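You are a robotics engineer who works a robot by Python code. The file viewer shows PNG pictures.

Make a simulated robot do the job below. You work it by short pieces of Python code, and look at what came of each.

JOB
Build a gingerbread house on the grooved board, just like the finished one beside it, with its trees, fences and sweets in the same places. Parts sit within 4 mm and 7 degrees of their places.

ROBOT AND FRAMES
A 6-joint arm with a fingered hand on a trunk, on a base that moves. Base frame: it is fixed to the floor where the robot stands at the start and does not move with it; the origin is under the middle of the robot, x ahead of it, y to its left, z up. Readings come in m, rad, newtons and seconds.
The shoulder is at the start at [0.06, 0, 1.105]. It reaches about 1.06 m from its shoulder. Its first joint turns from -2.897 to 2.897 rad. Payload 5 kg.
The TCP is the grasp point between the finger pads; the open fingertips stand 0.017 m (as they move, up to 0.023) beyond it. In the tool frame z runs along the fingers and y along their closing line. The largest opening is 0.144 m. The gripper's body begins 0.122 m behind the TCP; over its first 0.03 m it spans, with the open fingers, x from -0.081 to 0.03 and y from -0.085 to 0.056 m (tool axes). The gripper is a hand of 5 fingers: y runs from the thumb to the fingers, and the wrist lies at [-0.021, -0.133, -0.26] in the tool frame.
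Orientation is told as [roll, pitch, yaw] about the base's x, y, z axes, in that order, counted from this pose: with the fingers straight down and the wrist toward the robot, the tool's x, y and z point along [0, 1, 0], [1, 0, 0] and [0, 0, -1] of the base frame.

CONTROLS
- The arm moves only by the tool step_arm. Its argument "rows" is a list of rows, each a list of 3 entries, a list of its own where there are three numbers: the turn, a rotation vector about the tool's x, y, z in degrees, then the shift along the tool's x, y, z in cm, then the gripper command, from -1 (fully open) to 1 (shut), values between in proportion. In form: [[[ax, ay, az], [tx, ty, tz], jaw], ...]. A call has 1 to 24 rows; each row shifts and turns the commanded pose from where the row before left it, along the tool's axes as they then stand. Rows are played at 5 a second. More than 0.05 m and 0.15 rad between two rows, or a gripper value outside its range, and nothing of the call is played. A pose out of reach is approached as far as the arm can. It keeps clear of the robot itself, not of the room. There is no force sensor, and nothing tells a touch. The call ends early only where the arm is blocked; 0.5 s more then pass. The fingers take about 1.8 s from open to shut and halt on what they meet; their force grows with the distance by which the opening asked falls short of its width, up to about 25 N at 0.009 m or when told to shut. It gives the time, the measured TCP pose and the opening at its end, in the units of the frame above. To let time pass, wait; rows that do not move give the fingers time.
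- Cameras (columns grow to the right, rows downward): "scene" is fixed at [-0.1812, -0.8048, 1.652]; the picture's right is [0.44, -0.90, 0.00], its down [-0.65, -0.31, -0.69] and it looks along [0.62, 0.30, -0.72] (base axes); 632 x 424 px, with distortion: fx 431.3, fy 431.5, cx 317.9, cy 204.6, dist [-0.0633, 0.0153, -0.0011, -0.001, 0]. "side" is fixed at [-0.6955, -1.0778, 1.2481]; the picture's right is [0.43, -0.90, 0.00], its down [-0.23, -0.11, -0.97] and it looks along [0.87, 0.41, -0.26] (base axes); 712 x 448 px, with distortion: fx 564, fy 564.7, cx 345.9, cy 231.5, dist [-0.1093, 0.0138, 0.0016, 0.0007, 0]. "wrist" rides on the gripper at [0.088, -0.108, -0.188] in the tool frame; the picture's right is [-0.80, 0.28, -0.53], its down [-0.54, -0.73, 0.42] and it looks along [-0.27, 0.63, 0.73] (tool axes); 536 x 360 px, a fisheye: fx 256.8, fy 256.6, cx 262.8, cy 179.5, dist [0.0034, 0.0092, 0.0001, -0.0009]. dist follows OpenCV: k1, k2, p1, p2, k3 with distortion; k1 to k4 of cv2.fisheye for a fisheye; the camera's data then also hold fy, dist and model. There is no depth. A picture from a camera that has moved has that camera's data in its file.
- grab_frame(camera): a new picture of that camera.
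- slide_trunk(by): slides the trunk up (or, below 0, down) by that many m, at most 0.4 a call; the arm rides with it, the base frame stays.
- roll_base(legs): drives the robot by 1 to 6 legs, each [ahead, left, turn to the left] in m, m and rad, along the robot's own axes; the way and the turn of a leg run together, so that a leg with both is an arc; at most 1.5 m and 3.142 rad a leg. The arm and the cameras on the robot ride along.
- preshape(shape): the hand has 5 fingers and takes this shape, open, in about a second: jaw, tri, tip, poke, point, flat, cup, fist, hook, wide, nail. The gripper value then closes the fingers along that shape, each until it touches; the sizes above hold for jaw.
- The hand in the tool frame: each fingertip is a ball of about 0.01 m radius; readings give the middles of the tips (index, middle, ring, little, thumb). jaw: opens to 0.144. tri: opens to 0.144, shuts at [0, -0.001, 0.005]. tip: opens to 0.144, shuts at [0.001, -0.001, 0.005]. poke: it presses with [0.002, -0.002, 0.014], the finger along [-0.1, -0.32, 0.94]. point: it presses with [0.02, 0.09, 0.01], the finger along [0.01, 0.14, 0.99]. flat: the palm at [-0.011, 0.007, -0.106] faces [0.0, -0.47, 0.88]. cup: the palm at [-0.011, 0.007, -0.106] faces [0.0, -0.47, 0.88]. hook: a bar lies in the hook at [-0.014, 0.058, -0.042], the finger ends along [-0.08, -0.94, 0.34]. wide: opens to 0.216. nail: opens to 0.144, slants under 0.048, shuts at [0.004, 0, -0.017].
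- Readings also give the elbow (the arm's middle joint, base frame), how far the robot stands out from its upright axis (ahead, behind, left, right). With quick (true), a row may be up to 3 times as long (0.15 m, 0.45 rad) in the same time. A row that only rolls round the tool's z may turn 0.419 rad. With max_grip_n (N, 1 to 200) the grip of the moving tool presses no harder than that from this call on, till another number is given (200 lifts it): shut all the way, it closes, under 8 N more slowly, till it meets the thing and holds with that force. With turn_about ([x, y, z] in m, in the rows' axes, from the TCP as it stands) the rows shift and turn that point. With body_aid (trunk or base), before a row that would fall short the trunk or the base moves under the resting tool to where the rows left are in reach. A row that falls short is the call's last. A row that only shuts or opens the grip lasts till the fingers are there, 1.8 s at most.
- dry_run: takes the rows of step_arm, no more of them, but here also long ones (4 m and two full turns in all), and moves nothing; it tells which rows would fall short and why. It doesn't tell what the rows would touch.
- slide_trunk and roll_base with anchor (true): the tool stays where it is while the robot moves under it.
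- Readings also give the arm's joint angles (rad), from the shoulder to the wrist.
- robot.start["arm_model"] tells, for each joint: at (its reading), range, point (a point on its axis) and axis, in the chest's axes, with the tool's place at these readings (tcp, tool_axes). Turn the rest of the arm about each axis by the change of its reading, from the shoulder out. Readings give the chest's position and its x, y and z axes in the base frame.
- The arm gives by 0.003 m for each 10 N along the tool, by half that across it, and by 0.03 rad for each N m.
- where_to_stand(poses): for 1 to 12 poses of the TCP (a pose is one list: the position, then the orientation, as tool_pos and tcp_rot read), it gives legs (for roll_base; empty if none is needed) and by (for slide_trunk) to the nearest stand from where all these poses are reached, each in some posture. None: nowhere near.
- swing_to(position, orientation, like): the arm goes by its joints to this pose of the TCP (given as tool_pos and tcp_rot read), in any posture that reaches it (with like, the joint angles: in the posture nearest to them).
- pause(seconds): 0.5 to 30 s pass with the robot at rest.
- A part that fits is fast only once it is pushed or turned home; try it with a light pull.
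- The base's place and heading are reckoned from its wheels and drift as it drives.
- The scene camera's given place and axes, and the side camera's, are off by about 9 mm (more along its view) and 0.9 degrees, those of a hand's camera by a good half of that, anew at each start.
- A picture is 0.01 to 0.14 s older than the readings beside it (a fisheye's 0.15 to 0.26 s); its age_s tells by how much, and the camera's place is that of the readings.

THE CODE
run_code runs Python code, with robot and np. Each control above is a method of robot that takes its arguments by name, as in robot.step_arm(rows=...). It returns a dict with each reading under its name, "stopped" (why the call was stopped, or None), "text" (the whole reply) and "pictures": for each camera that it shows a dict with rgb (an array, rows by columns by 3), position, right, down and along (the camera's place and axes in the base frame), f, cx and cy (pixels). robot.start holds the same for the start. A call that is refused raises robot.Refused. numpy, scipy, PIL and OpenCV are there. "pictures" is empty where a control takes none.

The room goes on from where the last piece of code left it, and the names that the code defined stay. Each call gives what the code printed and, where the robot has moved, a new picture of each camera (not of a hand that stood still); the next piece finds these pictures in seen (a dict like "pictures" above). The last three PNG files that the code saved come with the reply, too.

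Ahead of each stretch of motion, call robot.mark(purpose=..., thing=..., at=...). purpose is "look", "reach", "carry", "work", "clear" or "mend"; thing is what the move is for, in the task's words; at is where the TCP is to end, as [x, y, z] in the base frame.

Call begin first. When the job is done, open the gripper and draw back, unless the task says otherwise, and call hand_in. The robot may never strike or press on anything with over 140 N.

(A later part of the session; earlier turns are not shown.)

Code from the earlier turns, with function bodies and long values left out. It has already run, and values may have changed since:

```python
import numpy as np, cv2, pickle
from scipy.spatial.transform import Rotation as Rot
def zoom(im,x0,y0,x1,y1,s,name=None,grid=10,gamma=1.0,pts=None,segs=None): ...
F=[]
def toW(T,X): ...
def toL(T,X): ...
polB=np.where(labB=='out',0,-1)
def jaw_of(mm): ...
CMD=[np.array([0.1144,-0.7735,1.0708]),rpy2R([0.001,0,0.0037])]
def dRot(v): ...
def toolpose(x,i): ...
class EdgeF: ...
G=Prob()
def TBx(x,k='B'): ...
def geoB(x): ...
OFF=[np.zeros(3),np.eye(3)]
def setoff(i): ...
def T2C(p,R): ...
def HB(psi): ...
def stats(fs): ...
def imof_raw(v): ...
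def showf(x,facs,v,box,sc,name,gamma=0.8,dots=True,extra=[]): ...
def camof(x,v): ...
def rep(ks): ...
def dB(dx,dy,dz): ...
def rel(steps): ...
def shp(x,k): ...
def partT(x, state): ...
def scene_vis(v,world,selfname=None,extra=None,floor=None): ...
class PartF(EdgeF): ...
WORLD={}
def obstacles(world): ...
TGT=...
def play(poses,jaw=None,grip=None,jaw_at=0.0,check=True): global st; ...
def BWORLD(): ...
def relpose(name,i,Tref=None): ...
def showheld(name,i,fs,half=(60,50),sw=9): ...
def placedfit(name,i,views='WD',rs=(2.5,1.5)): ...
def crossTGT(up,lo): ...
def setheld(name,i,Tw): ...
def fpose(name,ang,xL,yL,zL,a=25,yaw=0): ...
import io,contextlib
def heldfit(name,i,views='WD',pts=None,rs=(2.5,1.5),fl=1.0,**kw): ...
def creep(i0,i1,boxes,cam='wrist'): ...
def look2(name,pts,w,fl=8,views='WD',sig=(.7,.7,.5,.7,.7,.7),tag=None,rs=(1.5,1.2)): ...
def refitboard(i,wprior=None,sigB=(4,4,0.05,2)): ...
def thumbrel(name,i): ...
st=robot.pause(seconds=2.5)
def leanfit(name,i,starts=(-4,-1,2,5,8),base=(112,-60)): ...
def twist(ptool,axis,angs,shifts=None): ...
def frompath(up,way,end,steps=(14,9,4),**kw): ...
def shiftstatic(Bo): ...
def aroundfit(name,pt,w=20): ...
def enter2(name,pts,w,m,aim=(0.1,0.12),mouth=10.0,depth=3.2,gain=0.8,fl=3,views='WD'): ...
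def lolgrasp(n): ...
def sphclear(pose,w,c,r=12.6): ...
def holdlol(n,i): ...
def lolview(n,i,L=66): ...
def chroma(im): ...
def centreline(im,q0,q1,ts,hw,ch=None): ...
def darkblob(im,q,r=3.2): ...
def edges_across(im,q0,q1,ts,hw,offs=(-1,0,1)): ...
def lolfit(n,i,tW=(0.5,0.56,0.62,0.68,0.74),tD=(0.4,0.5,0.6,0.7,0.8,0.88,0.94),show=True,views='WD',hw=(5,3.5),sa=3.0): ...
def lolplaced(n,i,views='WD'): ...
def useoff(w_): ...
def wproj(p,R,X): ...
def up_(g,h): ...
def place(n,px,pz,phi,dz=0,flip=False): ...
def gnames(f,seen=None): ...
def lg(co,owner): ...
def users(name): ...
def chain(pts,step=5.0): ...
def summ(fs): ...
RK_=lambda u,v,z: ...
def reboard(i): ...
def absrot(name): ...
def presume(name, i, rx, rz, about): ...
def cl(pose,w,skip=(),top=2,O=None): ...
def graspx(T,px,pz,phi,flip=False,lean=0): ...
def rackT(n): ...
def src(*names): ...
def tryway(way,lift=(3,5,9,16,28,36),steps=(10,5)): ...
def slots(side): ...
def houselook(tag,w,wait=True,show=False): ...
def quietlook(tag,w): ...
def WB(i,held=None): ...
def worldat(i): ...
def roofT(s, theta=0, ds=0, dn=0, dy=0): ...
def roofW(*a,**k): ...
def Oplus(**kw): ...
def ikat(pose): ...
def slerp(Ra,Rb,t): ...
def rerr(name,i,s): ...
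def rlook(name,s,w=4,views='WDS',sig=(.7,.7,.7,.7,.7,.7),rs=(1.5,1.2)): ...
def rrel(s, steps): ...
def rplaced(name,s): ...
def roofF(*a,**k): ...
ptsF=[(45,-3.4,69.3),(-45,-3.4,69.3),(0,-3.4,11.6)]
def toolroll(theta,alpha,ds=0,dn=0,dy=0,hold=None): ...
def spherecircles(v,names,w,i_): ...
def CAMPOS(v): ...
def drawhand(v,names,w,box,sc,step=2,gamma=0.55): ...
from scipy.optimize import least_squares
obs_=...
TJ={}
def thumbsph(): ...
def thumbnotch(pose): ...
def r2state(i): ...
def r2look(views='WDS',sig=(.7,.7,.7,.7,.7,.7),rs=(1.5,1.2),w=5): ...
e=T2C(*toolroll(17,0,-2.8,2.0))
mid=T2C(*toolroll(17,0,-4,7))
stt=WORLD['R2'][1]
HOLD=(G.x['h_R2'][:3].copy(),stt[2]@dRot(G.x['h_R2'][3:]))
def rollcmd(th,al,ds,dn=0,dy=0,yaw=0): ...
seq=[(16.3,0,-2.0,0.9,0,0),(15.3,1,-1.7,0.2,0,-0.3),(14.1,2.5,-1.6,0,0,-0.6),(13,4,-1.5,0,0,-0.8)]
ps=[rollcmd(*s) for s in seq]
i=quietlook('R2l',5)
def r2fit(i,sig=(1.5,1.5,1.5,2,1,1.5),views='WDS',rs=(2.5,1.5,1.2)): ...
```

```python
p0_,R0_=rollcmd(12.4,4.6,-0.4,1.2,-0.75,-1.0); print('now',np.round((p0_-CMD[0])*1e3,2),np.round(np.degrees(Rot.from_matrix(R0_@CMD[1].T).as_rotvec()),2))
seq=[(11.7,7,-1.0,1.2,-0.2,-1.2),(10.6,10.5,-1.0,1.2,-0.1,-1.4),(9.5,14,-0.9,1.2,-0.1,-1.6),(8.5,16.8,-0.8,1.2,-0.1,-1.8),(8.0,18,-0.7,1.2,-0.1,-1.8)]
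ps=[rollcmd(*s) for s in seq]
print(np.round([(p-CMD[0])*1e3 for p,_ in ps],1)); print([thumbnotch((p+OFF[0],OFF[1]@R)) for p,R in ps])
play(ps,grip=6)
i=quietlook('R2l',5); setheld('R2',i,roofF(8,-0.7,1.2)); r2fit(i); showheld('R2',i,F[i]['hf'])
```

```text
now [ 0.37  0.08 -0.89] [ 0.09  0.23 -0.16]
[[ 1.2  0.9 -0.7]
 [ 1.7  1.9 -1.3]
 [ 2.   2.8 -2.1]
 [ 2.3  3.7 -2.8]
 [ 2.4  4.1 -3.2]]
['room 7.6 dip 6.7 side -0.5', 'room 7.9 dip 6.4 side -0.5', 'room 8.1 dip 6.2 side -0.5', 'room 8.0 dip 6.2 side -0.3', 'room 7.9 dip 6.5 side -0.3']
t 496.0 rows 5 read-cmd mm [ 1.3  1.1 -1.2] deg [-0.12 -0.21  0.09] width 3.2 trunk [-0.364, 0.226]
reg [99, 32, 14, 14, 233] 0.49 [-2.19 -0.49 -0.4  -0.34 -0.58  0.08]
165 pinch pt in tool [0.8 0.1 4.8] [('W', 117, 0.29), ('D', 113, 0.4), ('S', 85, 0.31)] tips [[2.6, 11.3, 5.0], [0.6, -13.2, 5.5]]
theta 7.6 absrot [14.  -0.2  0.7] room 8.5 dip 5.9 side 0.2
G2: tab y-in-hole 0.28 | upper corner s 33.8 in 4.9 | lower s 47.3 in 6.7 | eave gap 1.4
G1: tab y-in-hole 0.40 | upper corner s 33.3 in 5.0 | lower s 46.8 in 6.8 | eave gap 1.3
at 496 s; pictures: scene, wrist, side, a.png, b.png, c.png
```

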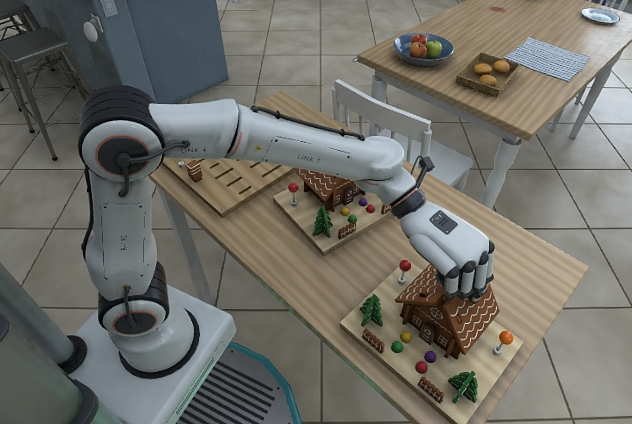

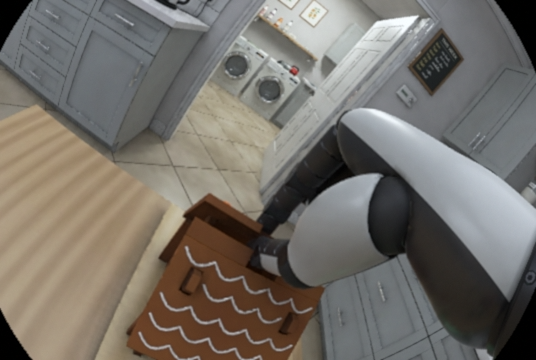

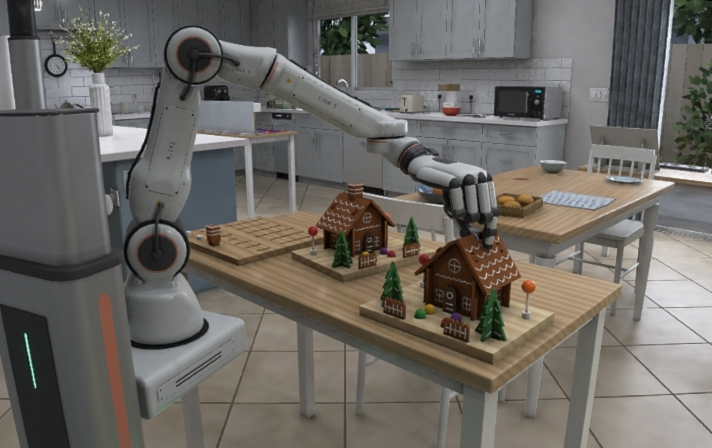

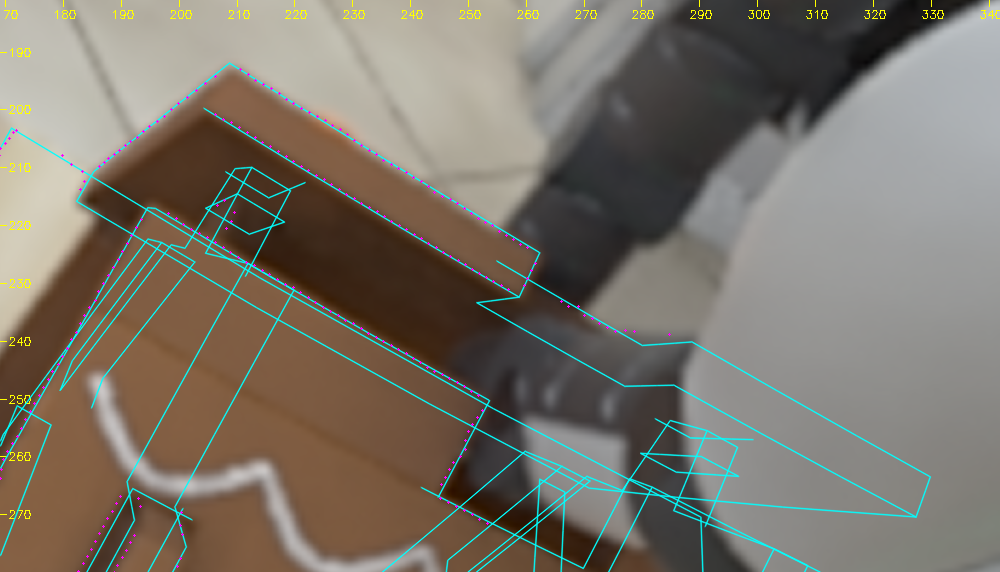

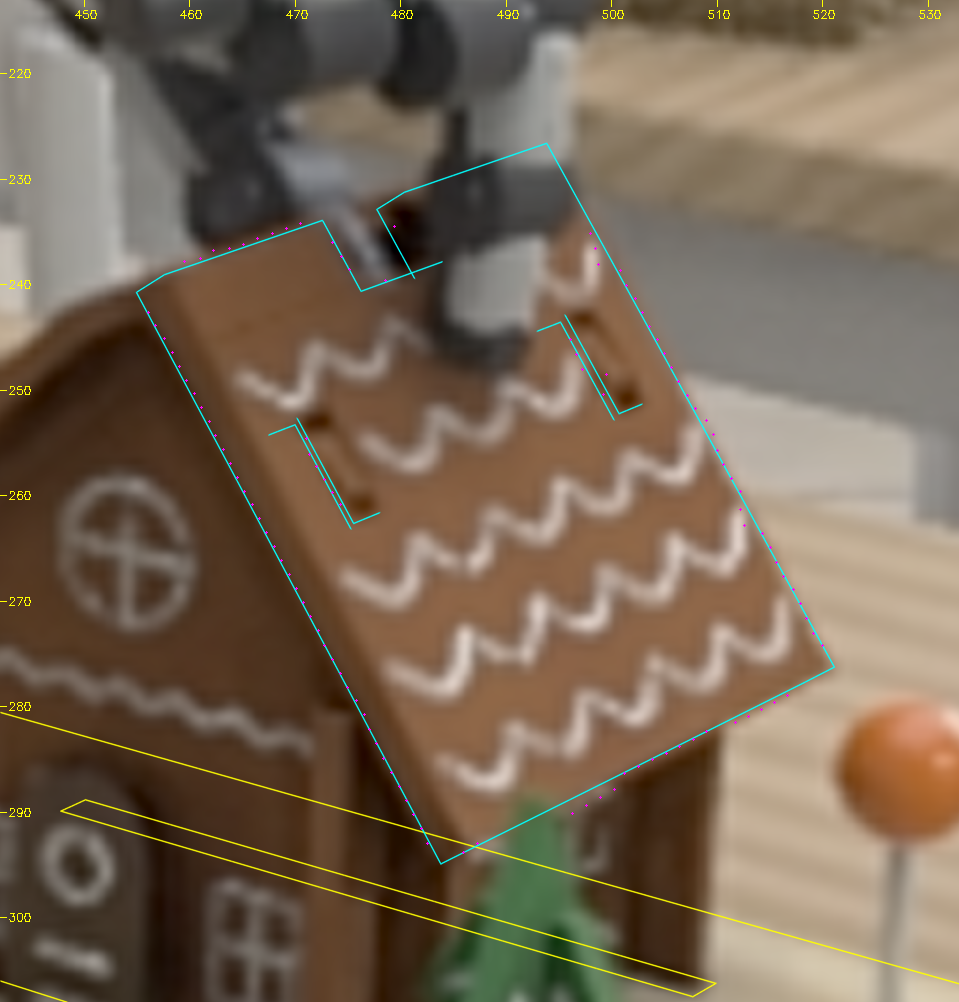

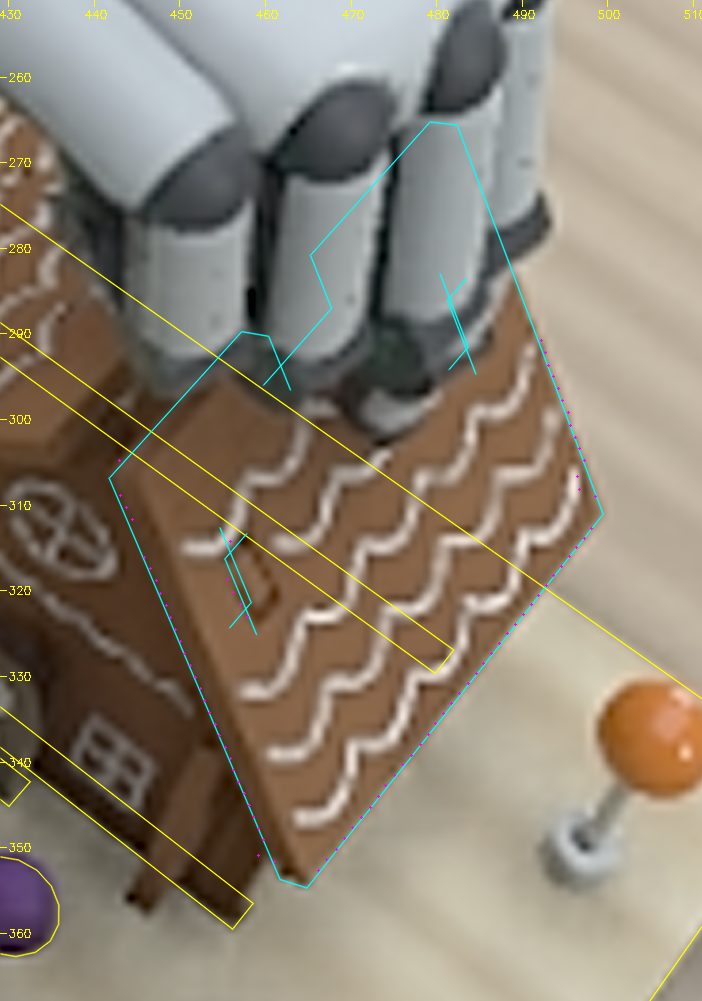

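```python
def boardcheck(i):
    x0=G.x['B'].copy(); pr0=G.pr.get('B'); W=BWORLD()
    fs=[EdgeF((c,i),['B','bd'],geoB,scene_vis((c,i),W,None,lambda X,uv,idx:idx<4),pol=polB,name='board') for c in 'SD']
    G.pr['B']=(x0.copy(),np.array([3,3,0.01,1.])); G.solve(fs,free=['B'],rs=(2,1.5),it=2); d=G.x['B']-x0; n=[len(f.res(G.x)) for f in fs]; G.x['B']=x0; G.pr['B']=pr0
    return np.round(d,2),n
for j in (143,160,163,165): print(j,boardcheck(j))
for th,al in ((7.6,18.3),(6,20),(5,21.5),(4,23),(3,24),(2,25)):
    p,R=rollcmd(th,al,-0.3,1.3,-0.1,-1.8); print(th,al,thumbnotch((p+OFF[0],OFF[1]@R)))
zoom(imof_raw(('W',i)),225,215,315,305,10,'a.png',gamma=0.5);
```

```text
143 (array([-0.01,  0.02,  0.  ,  0.02]), [181, 141])
160 (array([-0.02,  0.02,  0.  ,  0.02]), [181, 141])
163 (array([-0.01,  0.02,  0.  ,  0.03]), [174, 141])
165 (array([-0.  ,  0.03,  0.  ,  0.03]), [179, 141])
7.6 18.3 room 7.3 dip 7.0 side -0.4
6 20 room 5.4 dip 9.0 side -0.3
5 21.5 room 4.4 dip 10.0 side -0.3
4 23 room 3.3 dip 11.1 side -0.3
3 24 room 2.0 dip 12.4 side -0.3
2 25 room 0.7 dip 13.7 side -0.3
at 496 s; pictures: a.png
```

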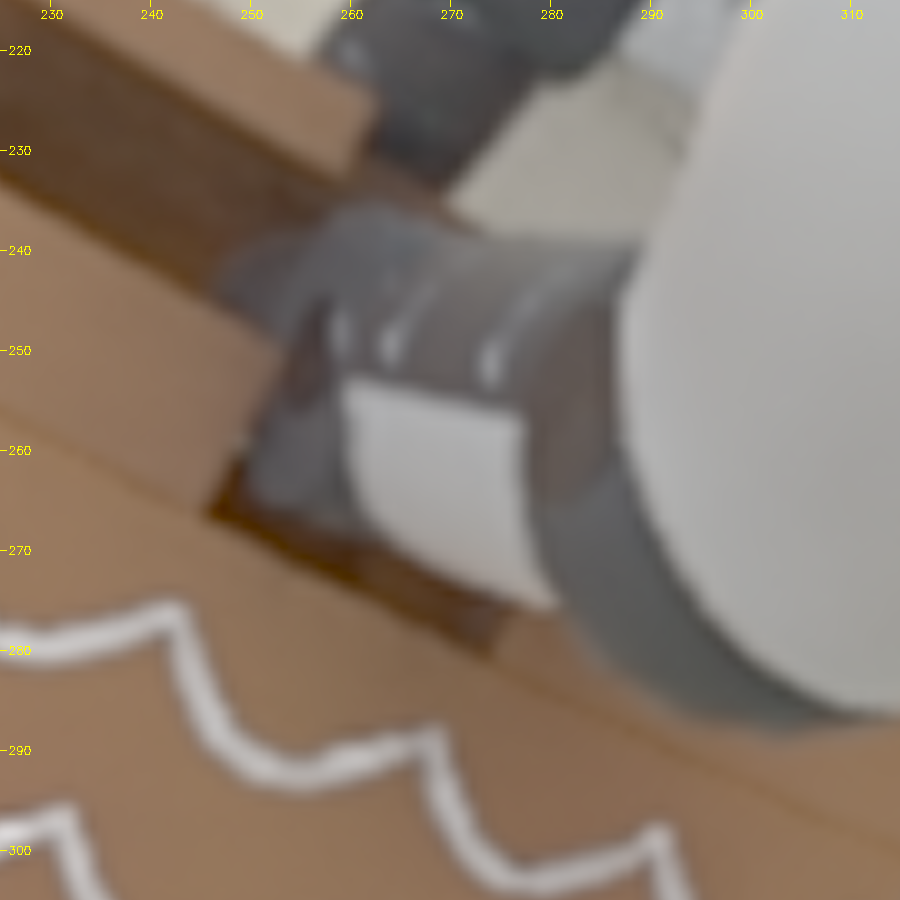

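```python
robot.mark(purpose='clear',thing='right roof',at=[float(x) for x in CMD[0]+dB(-15,0,45)])
c=CMD[0]+CMD[1]@np.array([0,-12,4.5])*1e-3
def rolled(a,sh):
    Rr=Rot.from_rotvec(CMD[1][:,0]*np.radians(a)).as_matrix(); return c+Rr@(CMD[0]-c)+CMD[1]@np.array(sh)*1e-3,Rr@CMD[1]
ps=[rolled(1.5,(0,1.0,0)),rolled(3,(0,2.3,0)),rolled(3,(0,2.3,0)),rolled(3,(0,2.3,0))]
play(ps,jaw=jaw_of(11.5))
i=quietlook('R2l',11); setheld('R2',i,roofF(7,0.5,1.2)); r2fit(i); showheld('R2',i,F[i]['hf'])
zoom(imof_raw(('W',i)),225,215,315,305,10,'a.png',gamma=0.5);
```

```text
t 497.7 rows 4 read-cmd mm [ 1.3  1.7 -1. ] deg [ 0.02 -0.08  0.11] width 11.7 trunk [-0.364, 0.226]
reg [104, 30, 13, 13, 230] 0.5 [-0.48 -0.27 -0.36 -0.22 -0.32  0.08]
Traceback (most recent call last):
  File "code256", line 7, in <module>
    i=quietlook('R2l',11); setheld('R2',i,roofF(7,0.5,1.2)); r2fit(i); showheld('R2',i,F[i]['hf'])
  File "code223", line 13, in quietlook
    assert len(r)>150 and np.sqrt(np.mean(r**2))<0.5
           ^^^^^^^^^^^^^^^^^^^^^^^^^^^^^^^^^^^^^^^^^
AssertionError
at 498 s; pictures: scene, wrist, side
```

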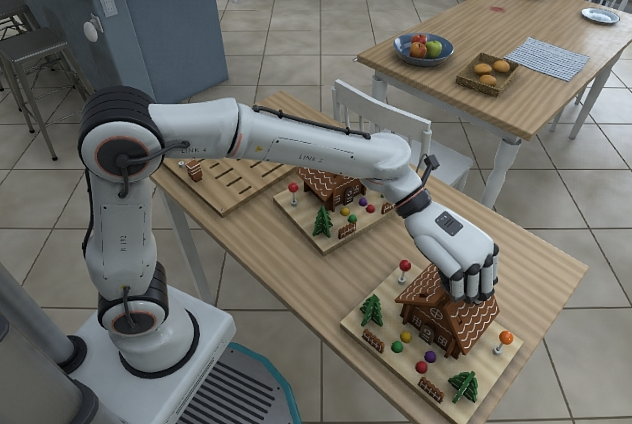

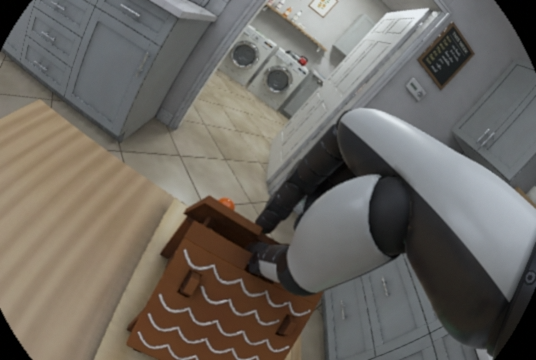

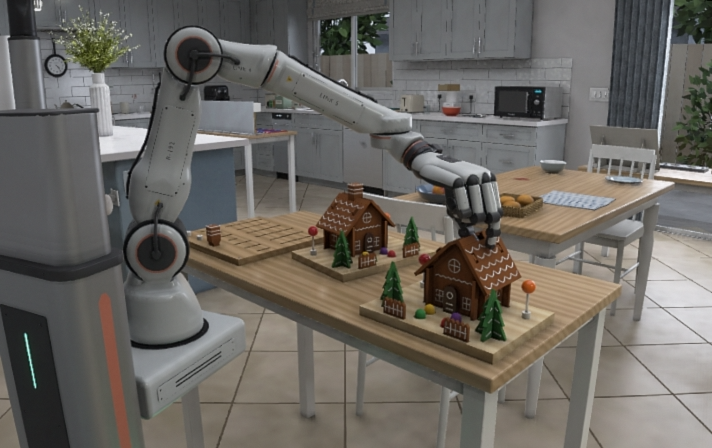

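```python
i=len(F)-1
setheld('R2',i,roofF(7,0.5,1.2)); r2fit(i); showheld('R2',i,F[i]['hf'])
zoom(imof_raw(('W',i)),225,215,315,305,10,'a.png',gamma=0.5); print(boardcheck(i))
```

```text
166 pinch pt in tool [ 0.3 -0.7  5.5] [('W', 131, 0.18), ('D', 113, 0.31), ('S', 85, 0.22)] tips [[0.7, 15.8, 4.6], [0.0, -16.2, 4.0]]
theta 8.1 absrot [16.7  0.6  0.5] room 11.1 dip 3.2 side -0.5
G2: tab y-in-hole 0.15 | upper corner s 32.0 in 4.7 | lower s 45.4 in 6.6 | eave gap 1.1
G1: tab y-in-hole 0.28 | upper corner s 32.2 in 4.8 | lower s 45.7 in 6.7 | eave gap 1.1
(array([-0.01,  0.04,  0.  ,  0.02]), [178, 141])
at 498 s; pictures: b.png, c.png, a.png
```

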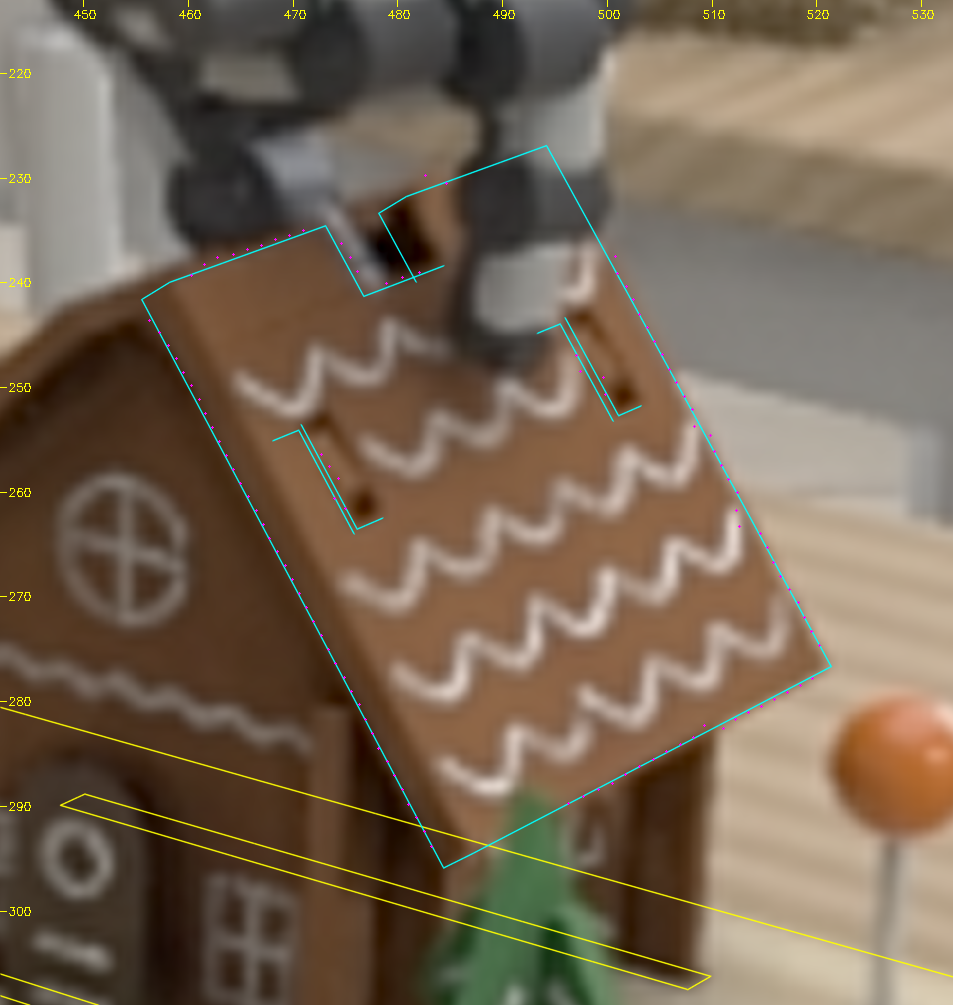

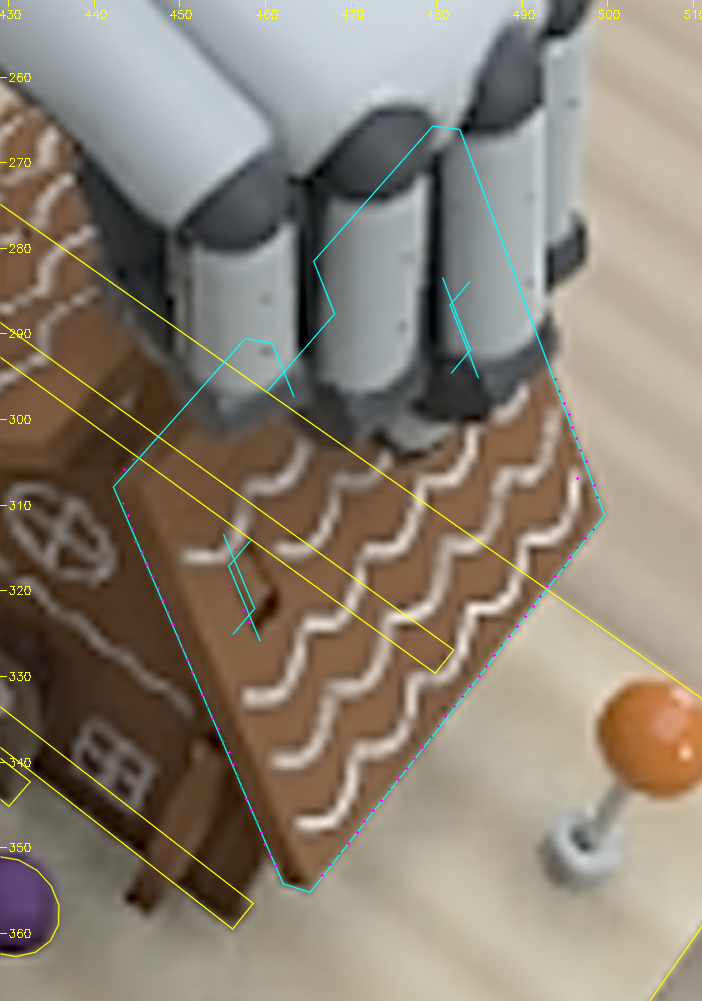

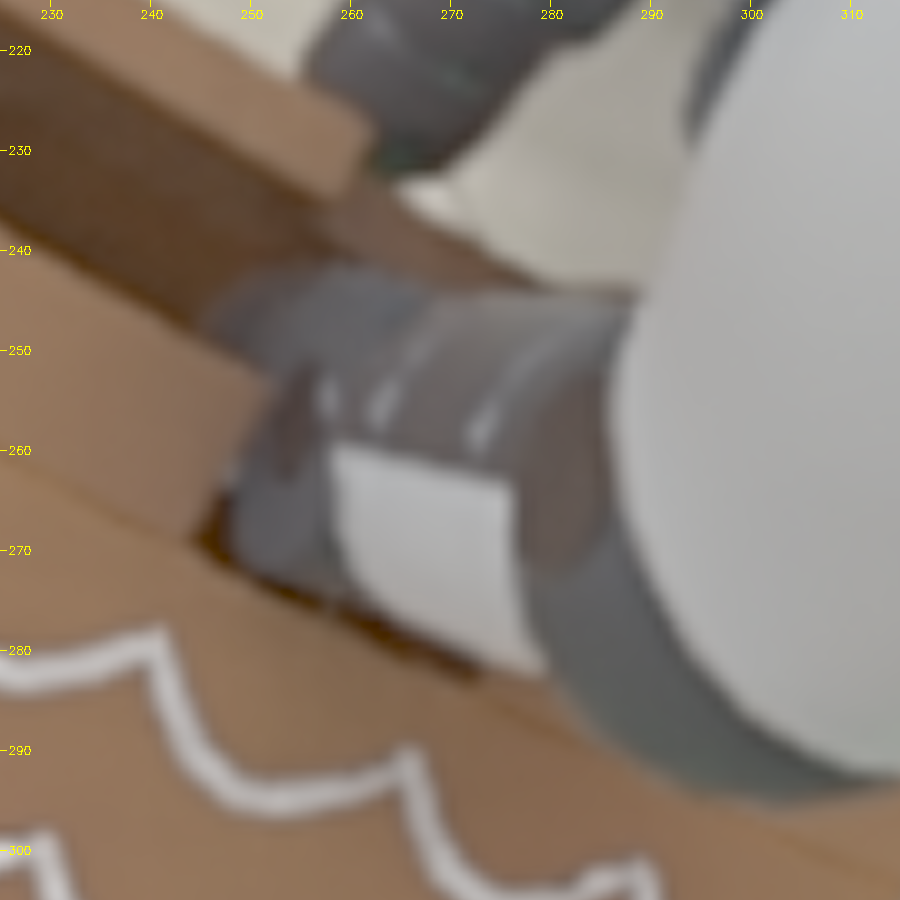

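```python
a=np.radians(53.5)
rel([(-d*np.cos(a),-0.3,d*np.sin(a)+h) for d,h in ((2.5,0),(6,0),(10,0),(14,0.3),(18,1),(22,3),(24,9),(24,16))])
WORLD['R2']=('roof',('board','b_R2',roofT(1)[1],None)); TGT['R2']=roofT(1)
def setR2(th,ds=0.7,dn=0.5):
    p,R=roofT(1,th,ds,dn); M=roofT(1)[1].T@R
    r=least_squares(lambda a_:Rot.from_matrix(dRot(a_).T@M).as_rotvec(),np.zeros(3)).x
    G.var('b_R2',np.r_[p,r],[1.5,1,1.5,2,1,1])
setR2(0)
REG=['G1','W1','R1']
with contextlib.redirect_stdout(io.StringIO()): i=houselook('outR2',11)
best=[]
for th in (0,2,4,6,8):
    setR2(th)
    with contextlib.redirect_stdout(io.StringIO()): fs=placedfit('R2',i,'DS')
    sc=sum(np.sum(np.exp(-(f.res(G.x)*f.sig)**2/(2*0.4**2))) for f in fs); best.append((sc,G.x['b_R2'].copy())); print(th,round(sc,1),np.round(G.x['b_R2'],1))
G.x['b_R2']=max(best,key=lambda b:b[0])[1]; G.pr['b_R2']=(G.x['b_R2'].copy(),np.array([1.5,1,1.5,2,1,1])); fs=placedfit('R2',i,'WDS'); rplaced('R2',1)
showf(G.x,fs,('S',i),(385,250,515,370),8,'b.png',gamma=0.7);showf(G.x,fs,('D',i),(405,200,535,320),8,'c.png',gamma=0.7);showf(G.x,fs,('W',i),(120,200,340,360),5,'a.png',gamma=0.7);
```

```text
t 500.1 rows 8 read-cmd mm [ 1.7  2.5 -1.7] deg [ 0.02 -0.08  0.11] width 14.0 trunk [-0.364, 0.226]
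0 97.5 [80.8 36.1 59.2  0.6  0.  -0.2]
2 96.8 [80.7 36.3 59.4  1.5  0.1 -0.1]
4 181.7 [80.4 35.  58.7  7.7  0.3  0. ]
6 197.8 [80.3 35.  58.7  7.9  0.4 -0. ]
8 195.5 [80.3 35.  58.7  7.9  0.3 -0. ]
b_R2 [80.34 35.21 58.53  7.7   0.4   0.01] [0.18 0.31 0.26 0.16 0.21 0.13]
[(('W', 167), 'R2', 39, 0.99), (('D', 167), 'R2', 124, 0.52), (('S', 167), 'R2', 115, 0.39)]
R2 origin vs target [ 0.01  0.67 -1.3 ] rot deg [7.7  0.4  0.01]
R2 dy,ds,dn [[0.5, 1.16, 8.68], [0.5, 1.79, 8.62], [0.09, 0.95, 0.92], [0.79, 1.84, 14.11]]
at 501 s; pictures: scene, wrist, side, b.png, c.png, a.png
```

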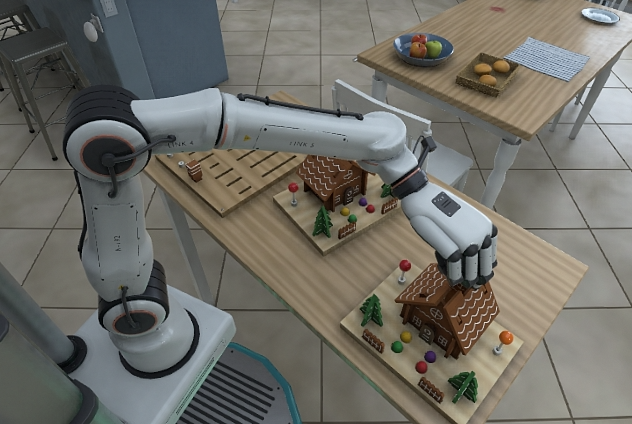

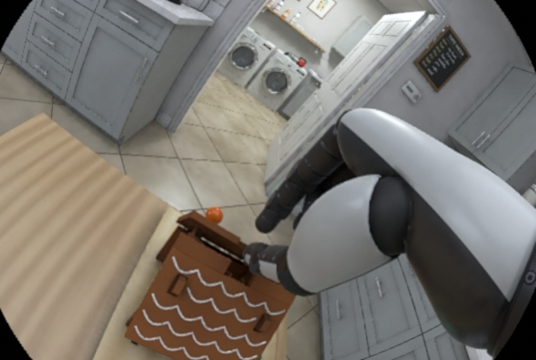

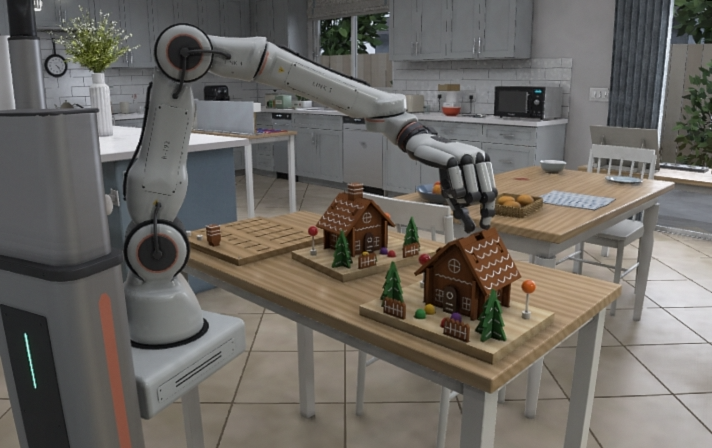

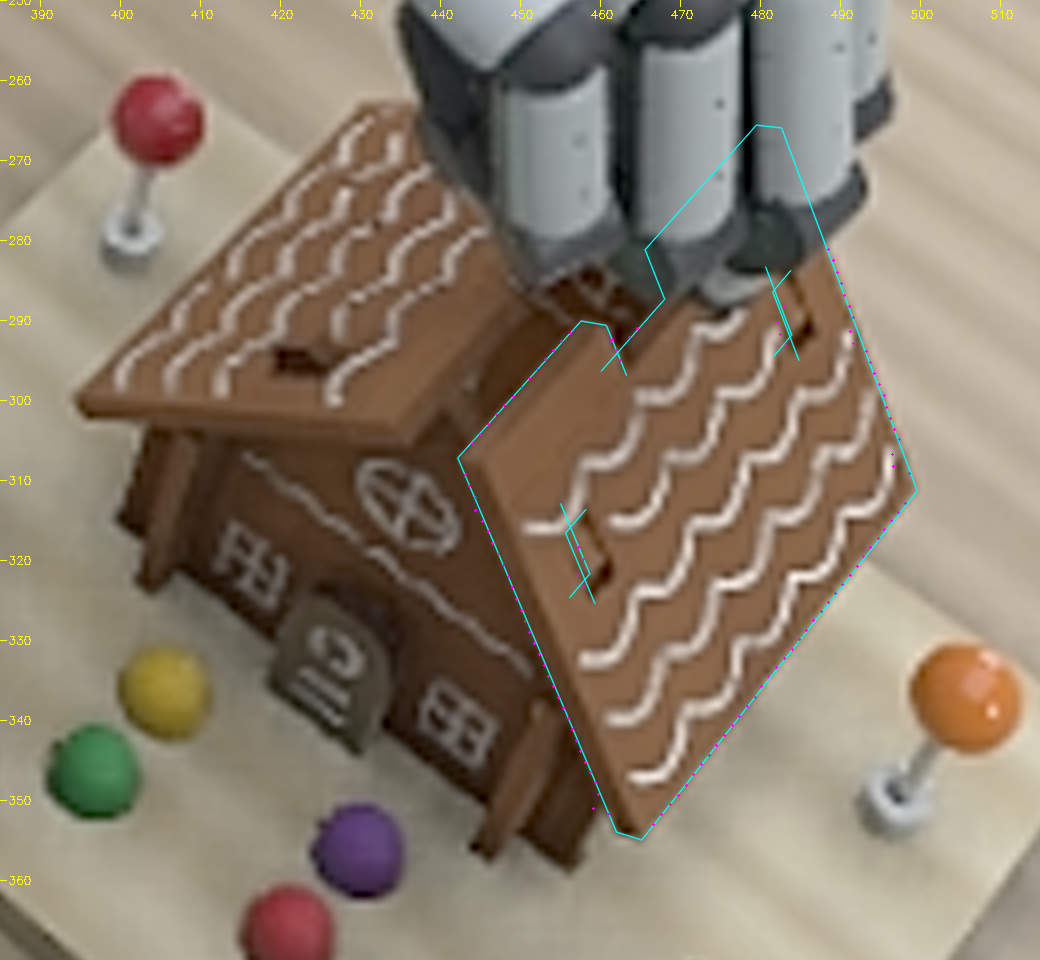

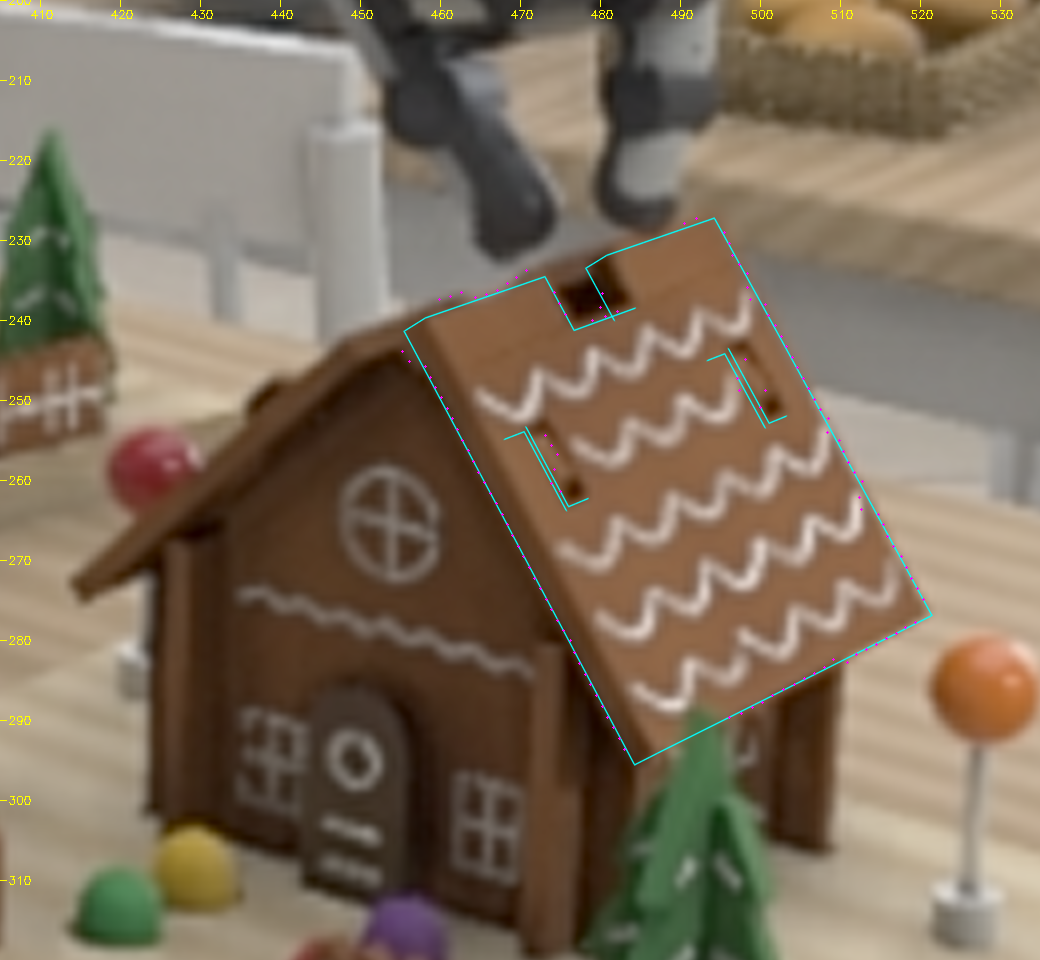

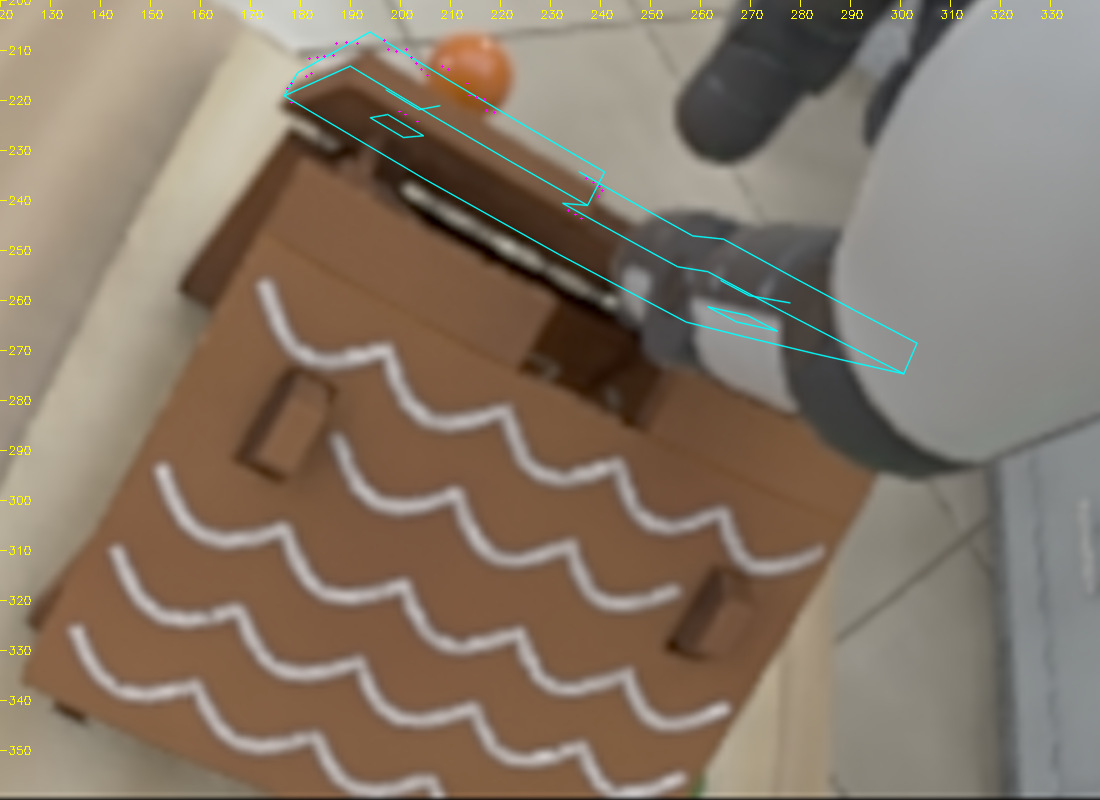

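```python
setR2(7.8,1.0,1.0); G.x['b_R2']=np.array([80.3,35.0,58.7,7.9,0.35,0.]); REG=['G1','W1','R1','R2']
v=('W',i); W=BWORLD(); fs=[F[i]['facs'][0]]+[PartF(v,n,W) for n in REG]
G.x['w%d'%i]=np.zeros(6); G.solve(fs,free=['w%d'%i],rs=(4,2.5,1.5,1.2),it=2); F[i]['facs']=fs; rep(['w%d'%i]); stats(fs); setoff(i)
showf(G.x,fs,v,(100,190,340,360),4.5,'a.png',gamma=0.7)
TT=np.array(st['fingertips'])[4]*1e3; print(TT); TT=np.array([0,-17.3,3.8])
p,R=toolpose(G.x,i); print('thumb now',np.round(toL(TBx(G.x),p+R@TT*1e-3),1))
Rp=Rot.from_rotvec(HB(-90)[:,0]*np.radians(8)).as_matrix()@HB(-90); print(np.round(TBx(G.x)[1].T@Rp,2))
def thumbat(th,s,gap,R_=Rp):
    T=roofW(1,th,0.8,0.4+0.8*th/7.8); X=toW(T,[0,-(3.4+10.5+gap),110.35-s]); return X-R_@TT*1e-3,R_
OBS=obstacles(WORLD)
for th,s,gap in((7.9,26,4),(7.9,26,0),(4,25.5,0),(0,25,0)):
    g=thumbat(th,s,gap); print(np.round(toL(TBx(G.x),g[0]+g[1]@TT*1e-3),1),cl(g,14,top=3))
```

```text
w167 [-1.07 -1.27 -0.39 -0.22 -0.29  0.08] [0.13 0.14 0.16 0.06 0.05 0.05]
[(('W', 167), 'board', 106, 0.25), (('W', 167), 'G1', 32, 0.54), (('W', 167), 'W1', 9, 0.27), (('W', 167), 'R1', 236, 0.51), (('W', 167), 'R2', 131, 0.29)]
true-cmd [ 0.75  1.59 -1.75] [-0.25 -0.43  0.17]
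[  0.  -16.2   4. ]
thumb now [ -1.4  34.9 157.4]
[[ 0.    0.99 -0.14]
 [ 1.   -0.    0.  ]
 [ 0.   -0.14 -0.99]]
[ 43.8  35.2 136.7] [(3.0, 'R2', 'thumb'), (32.4, 'R1', 'thumb'), (33.7, 'G1', 'thumb')]
[ 40.6  35.2 134.3] [(-1.0, 'R2', 'thumb'), (28.7, 'R1', 'thumb'), (32.5, 'G1', 'thumb')]
[ 35.4  35.2 132.3] [(-6.4, 'R2', 'thumb'), (23.5, 'R1', 'thumb'), (31.6, 'G1', 'thumb')]
[ 30.2  35.2 129.8] [(-12.0, 'R2', 'thumb'), (18.3, 'R1', 'thumb'), (31.4, 'G1', 'thumb')]
at 501 s; pictures: a.png
```

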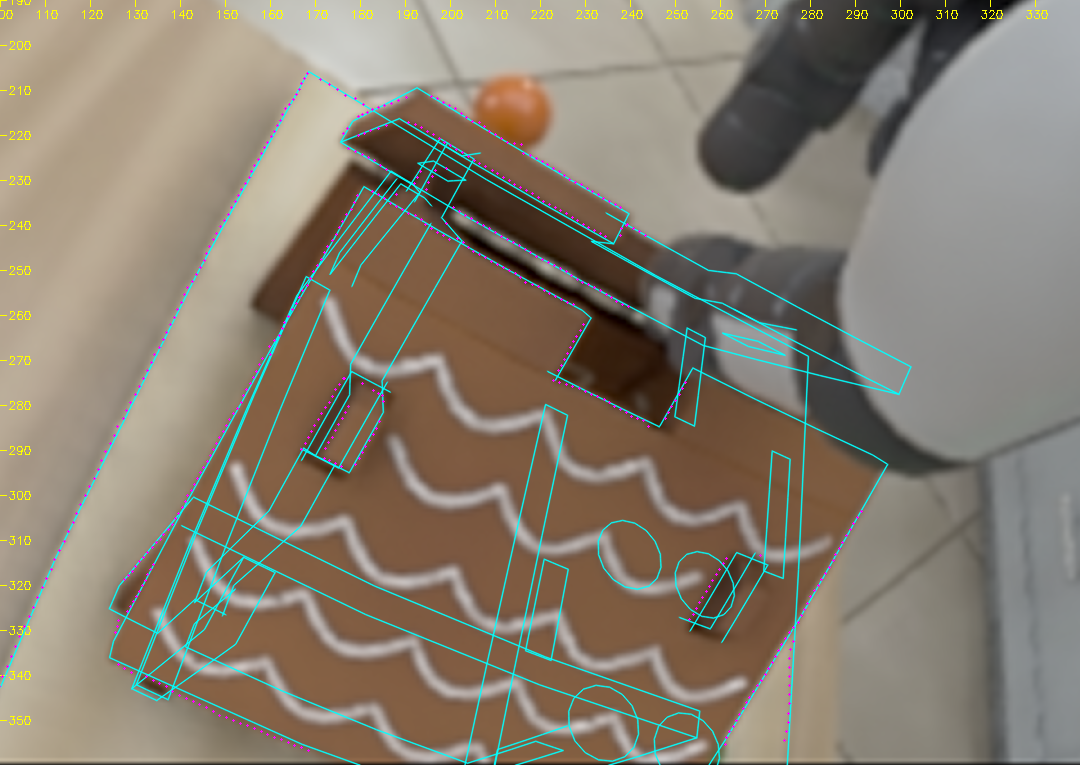

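```python
TT=np.array([0,-16.8,3.9])
Rnow=toolpose(G.x,i)[1]
def tb(x,z,t): R_=slerp(Rnow,Rp,t); return toW(TBx(G.x),[x,35.2,z])-R_@TT*1e-3,R_
true=[tb(5,162,0.15),tb(18,165,0.42),tb(33,160,0.70),tb(43,148,0.93),thumbat(7.9,27,4),thumbat(7.9,26.5,0.3),thumbat(5.3,26,0),thumbat(2.8,25.3,0),thumbat(0.9,24.8,0),thumbat(0.0,24.6,0)]
print([cl(g,13,top=1) for g in true[:5]])
ps=[T2C(*g) for g in true]
robot.mark(purpose='work',thing='right roof',at=[float(x) for x in true[-1][0]])
play(ps)
setR2(0); REG=['G1','W1','R1']
with contextlib.redirect_stdout(io.StringIO()): i=houselook('pressR2',13)
def fitR2(i,views='DS'):
    best=[]
    for th in (0,1.5,3,5,8):
        setR2(th)
        with contextlib.redirect_stdout(io.StringIO()): fs=placedfit('R2',i,views)
        sc=sum(np.sum(np.exp(-(f.res(G.x)*f.sig)**2/(2*0.4**2))) for f in fs); best.append((sc,G.x['b_R2'].copy())); print(th,round(sc,1),np.round(G.x['b_R2'],1))
    G.x['b_R2']=max(best,key=lambda b:b[0])[1]; G.pr['b_R2']=(G.x['b_R2'].copy(),np.array([1.5,1,1.5,2,1,1])); fs=placedfit('R2',i,views); rplaced('R2',1); return fs
fs=fitR2(i); print(boardcheck(i), np.round(np.array(st['fingertips'])[4]*1e3,1))
showf(G.x,fs,('S',i),(385,250,515,370),8,'b.png',gamma=0.7);showf(G.x,fs,('D',i),(405,200,535,320),8,'c.png',gamma=0.7);showf(G.x,F[i]['facs'],('W',i),(120,170,340,360),5,'a.png',gamma=0.7,dots=False);
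```

```text
[[(10.4, 'R2', 'thumb')], [(9.6, 'R2', 'thumb')], [(12.3, 'R2', 'thumb')], [(9.2, 'R2', 'thumb')], [(3.0, 'R2', 'thumb')]]
t 503.0 rows 10 read-cmd mm [0.3 0.3 0.9] deg [-0.15 -0.04  0.11] width 14.0 trunk [-0.364, 0.226]
0 138.6 [81.5 34.5 60.4 -0.3  0.2 -0.2]
1.5 141.9 [81.5 34.6 60.3 -0.2  0.1 -0.2]
3 96.2 [81.4 36.4 61.   0.2  1.6  1.8]
5 87.4 [81.2 36.2 60.2  2.2  0.8  1.7]
8 75.1 [80.8 35.1 59.1  5.6  0.4  1.3]
b_R2 [81.6  34.33 60.48 -0.32  0.27 -0.22] [0.25 0.49 0.36 0.4  0.36 0.18]
[(('D', 168), 'R2', 96, 0.26), (('S', 168), 'R2', 65, 0.44)]
R2 origin vs target [-0.87 -1.6  -0.82] rot deg [-0.32  0.27 -0.22]
R2 dy,ds,dn [[-0.52, 0.63, 1.04], [-0.53, 1.05, 1.38], [-0.8, 0.84, 1.54], [-0.33, 0.84, 0.98]]
(array([-0.  ,  0.04,  0.  ,  0.02]), [177, 141]) [ -0.2 -14.5   4.1]
at 504 s; pictures: scene, wrist, side, b.png, c.png, a.png
```

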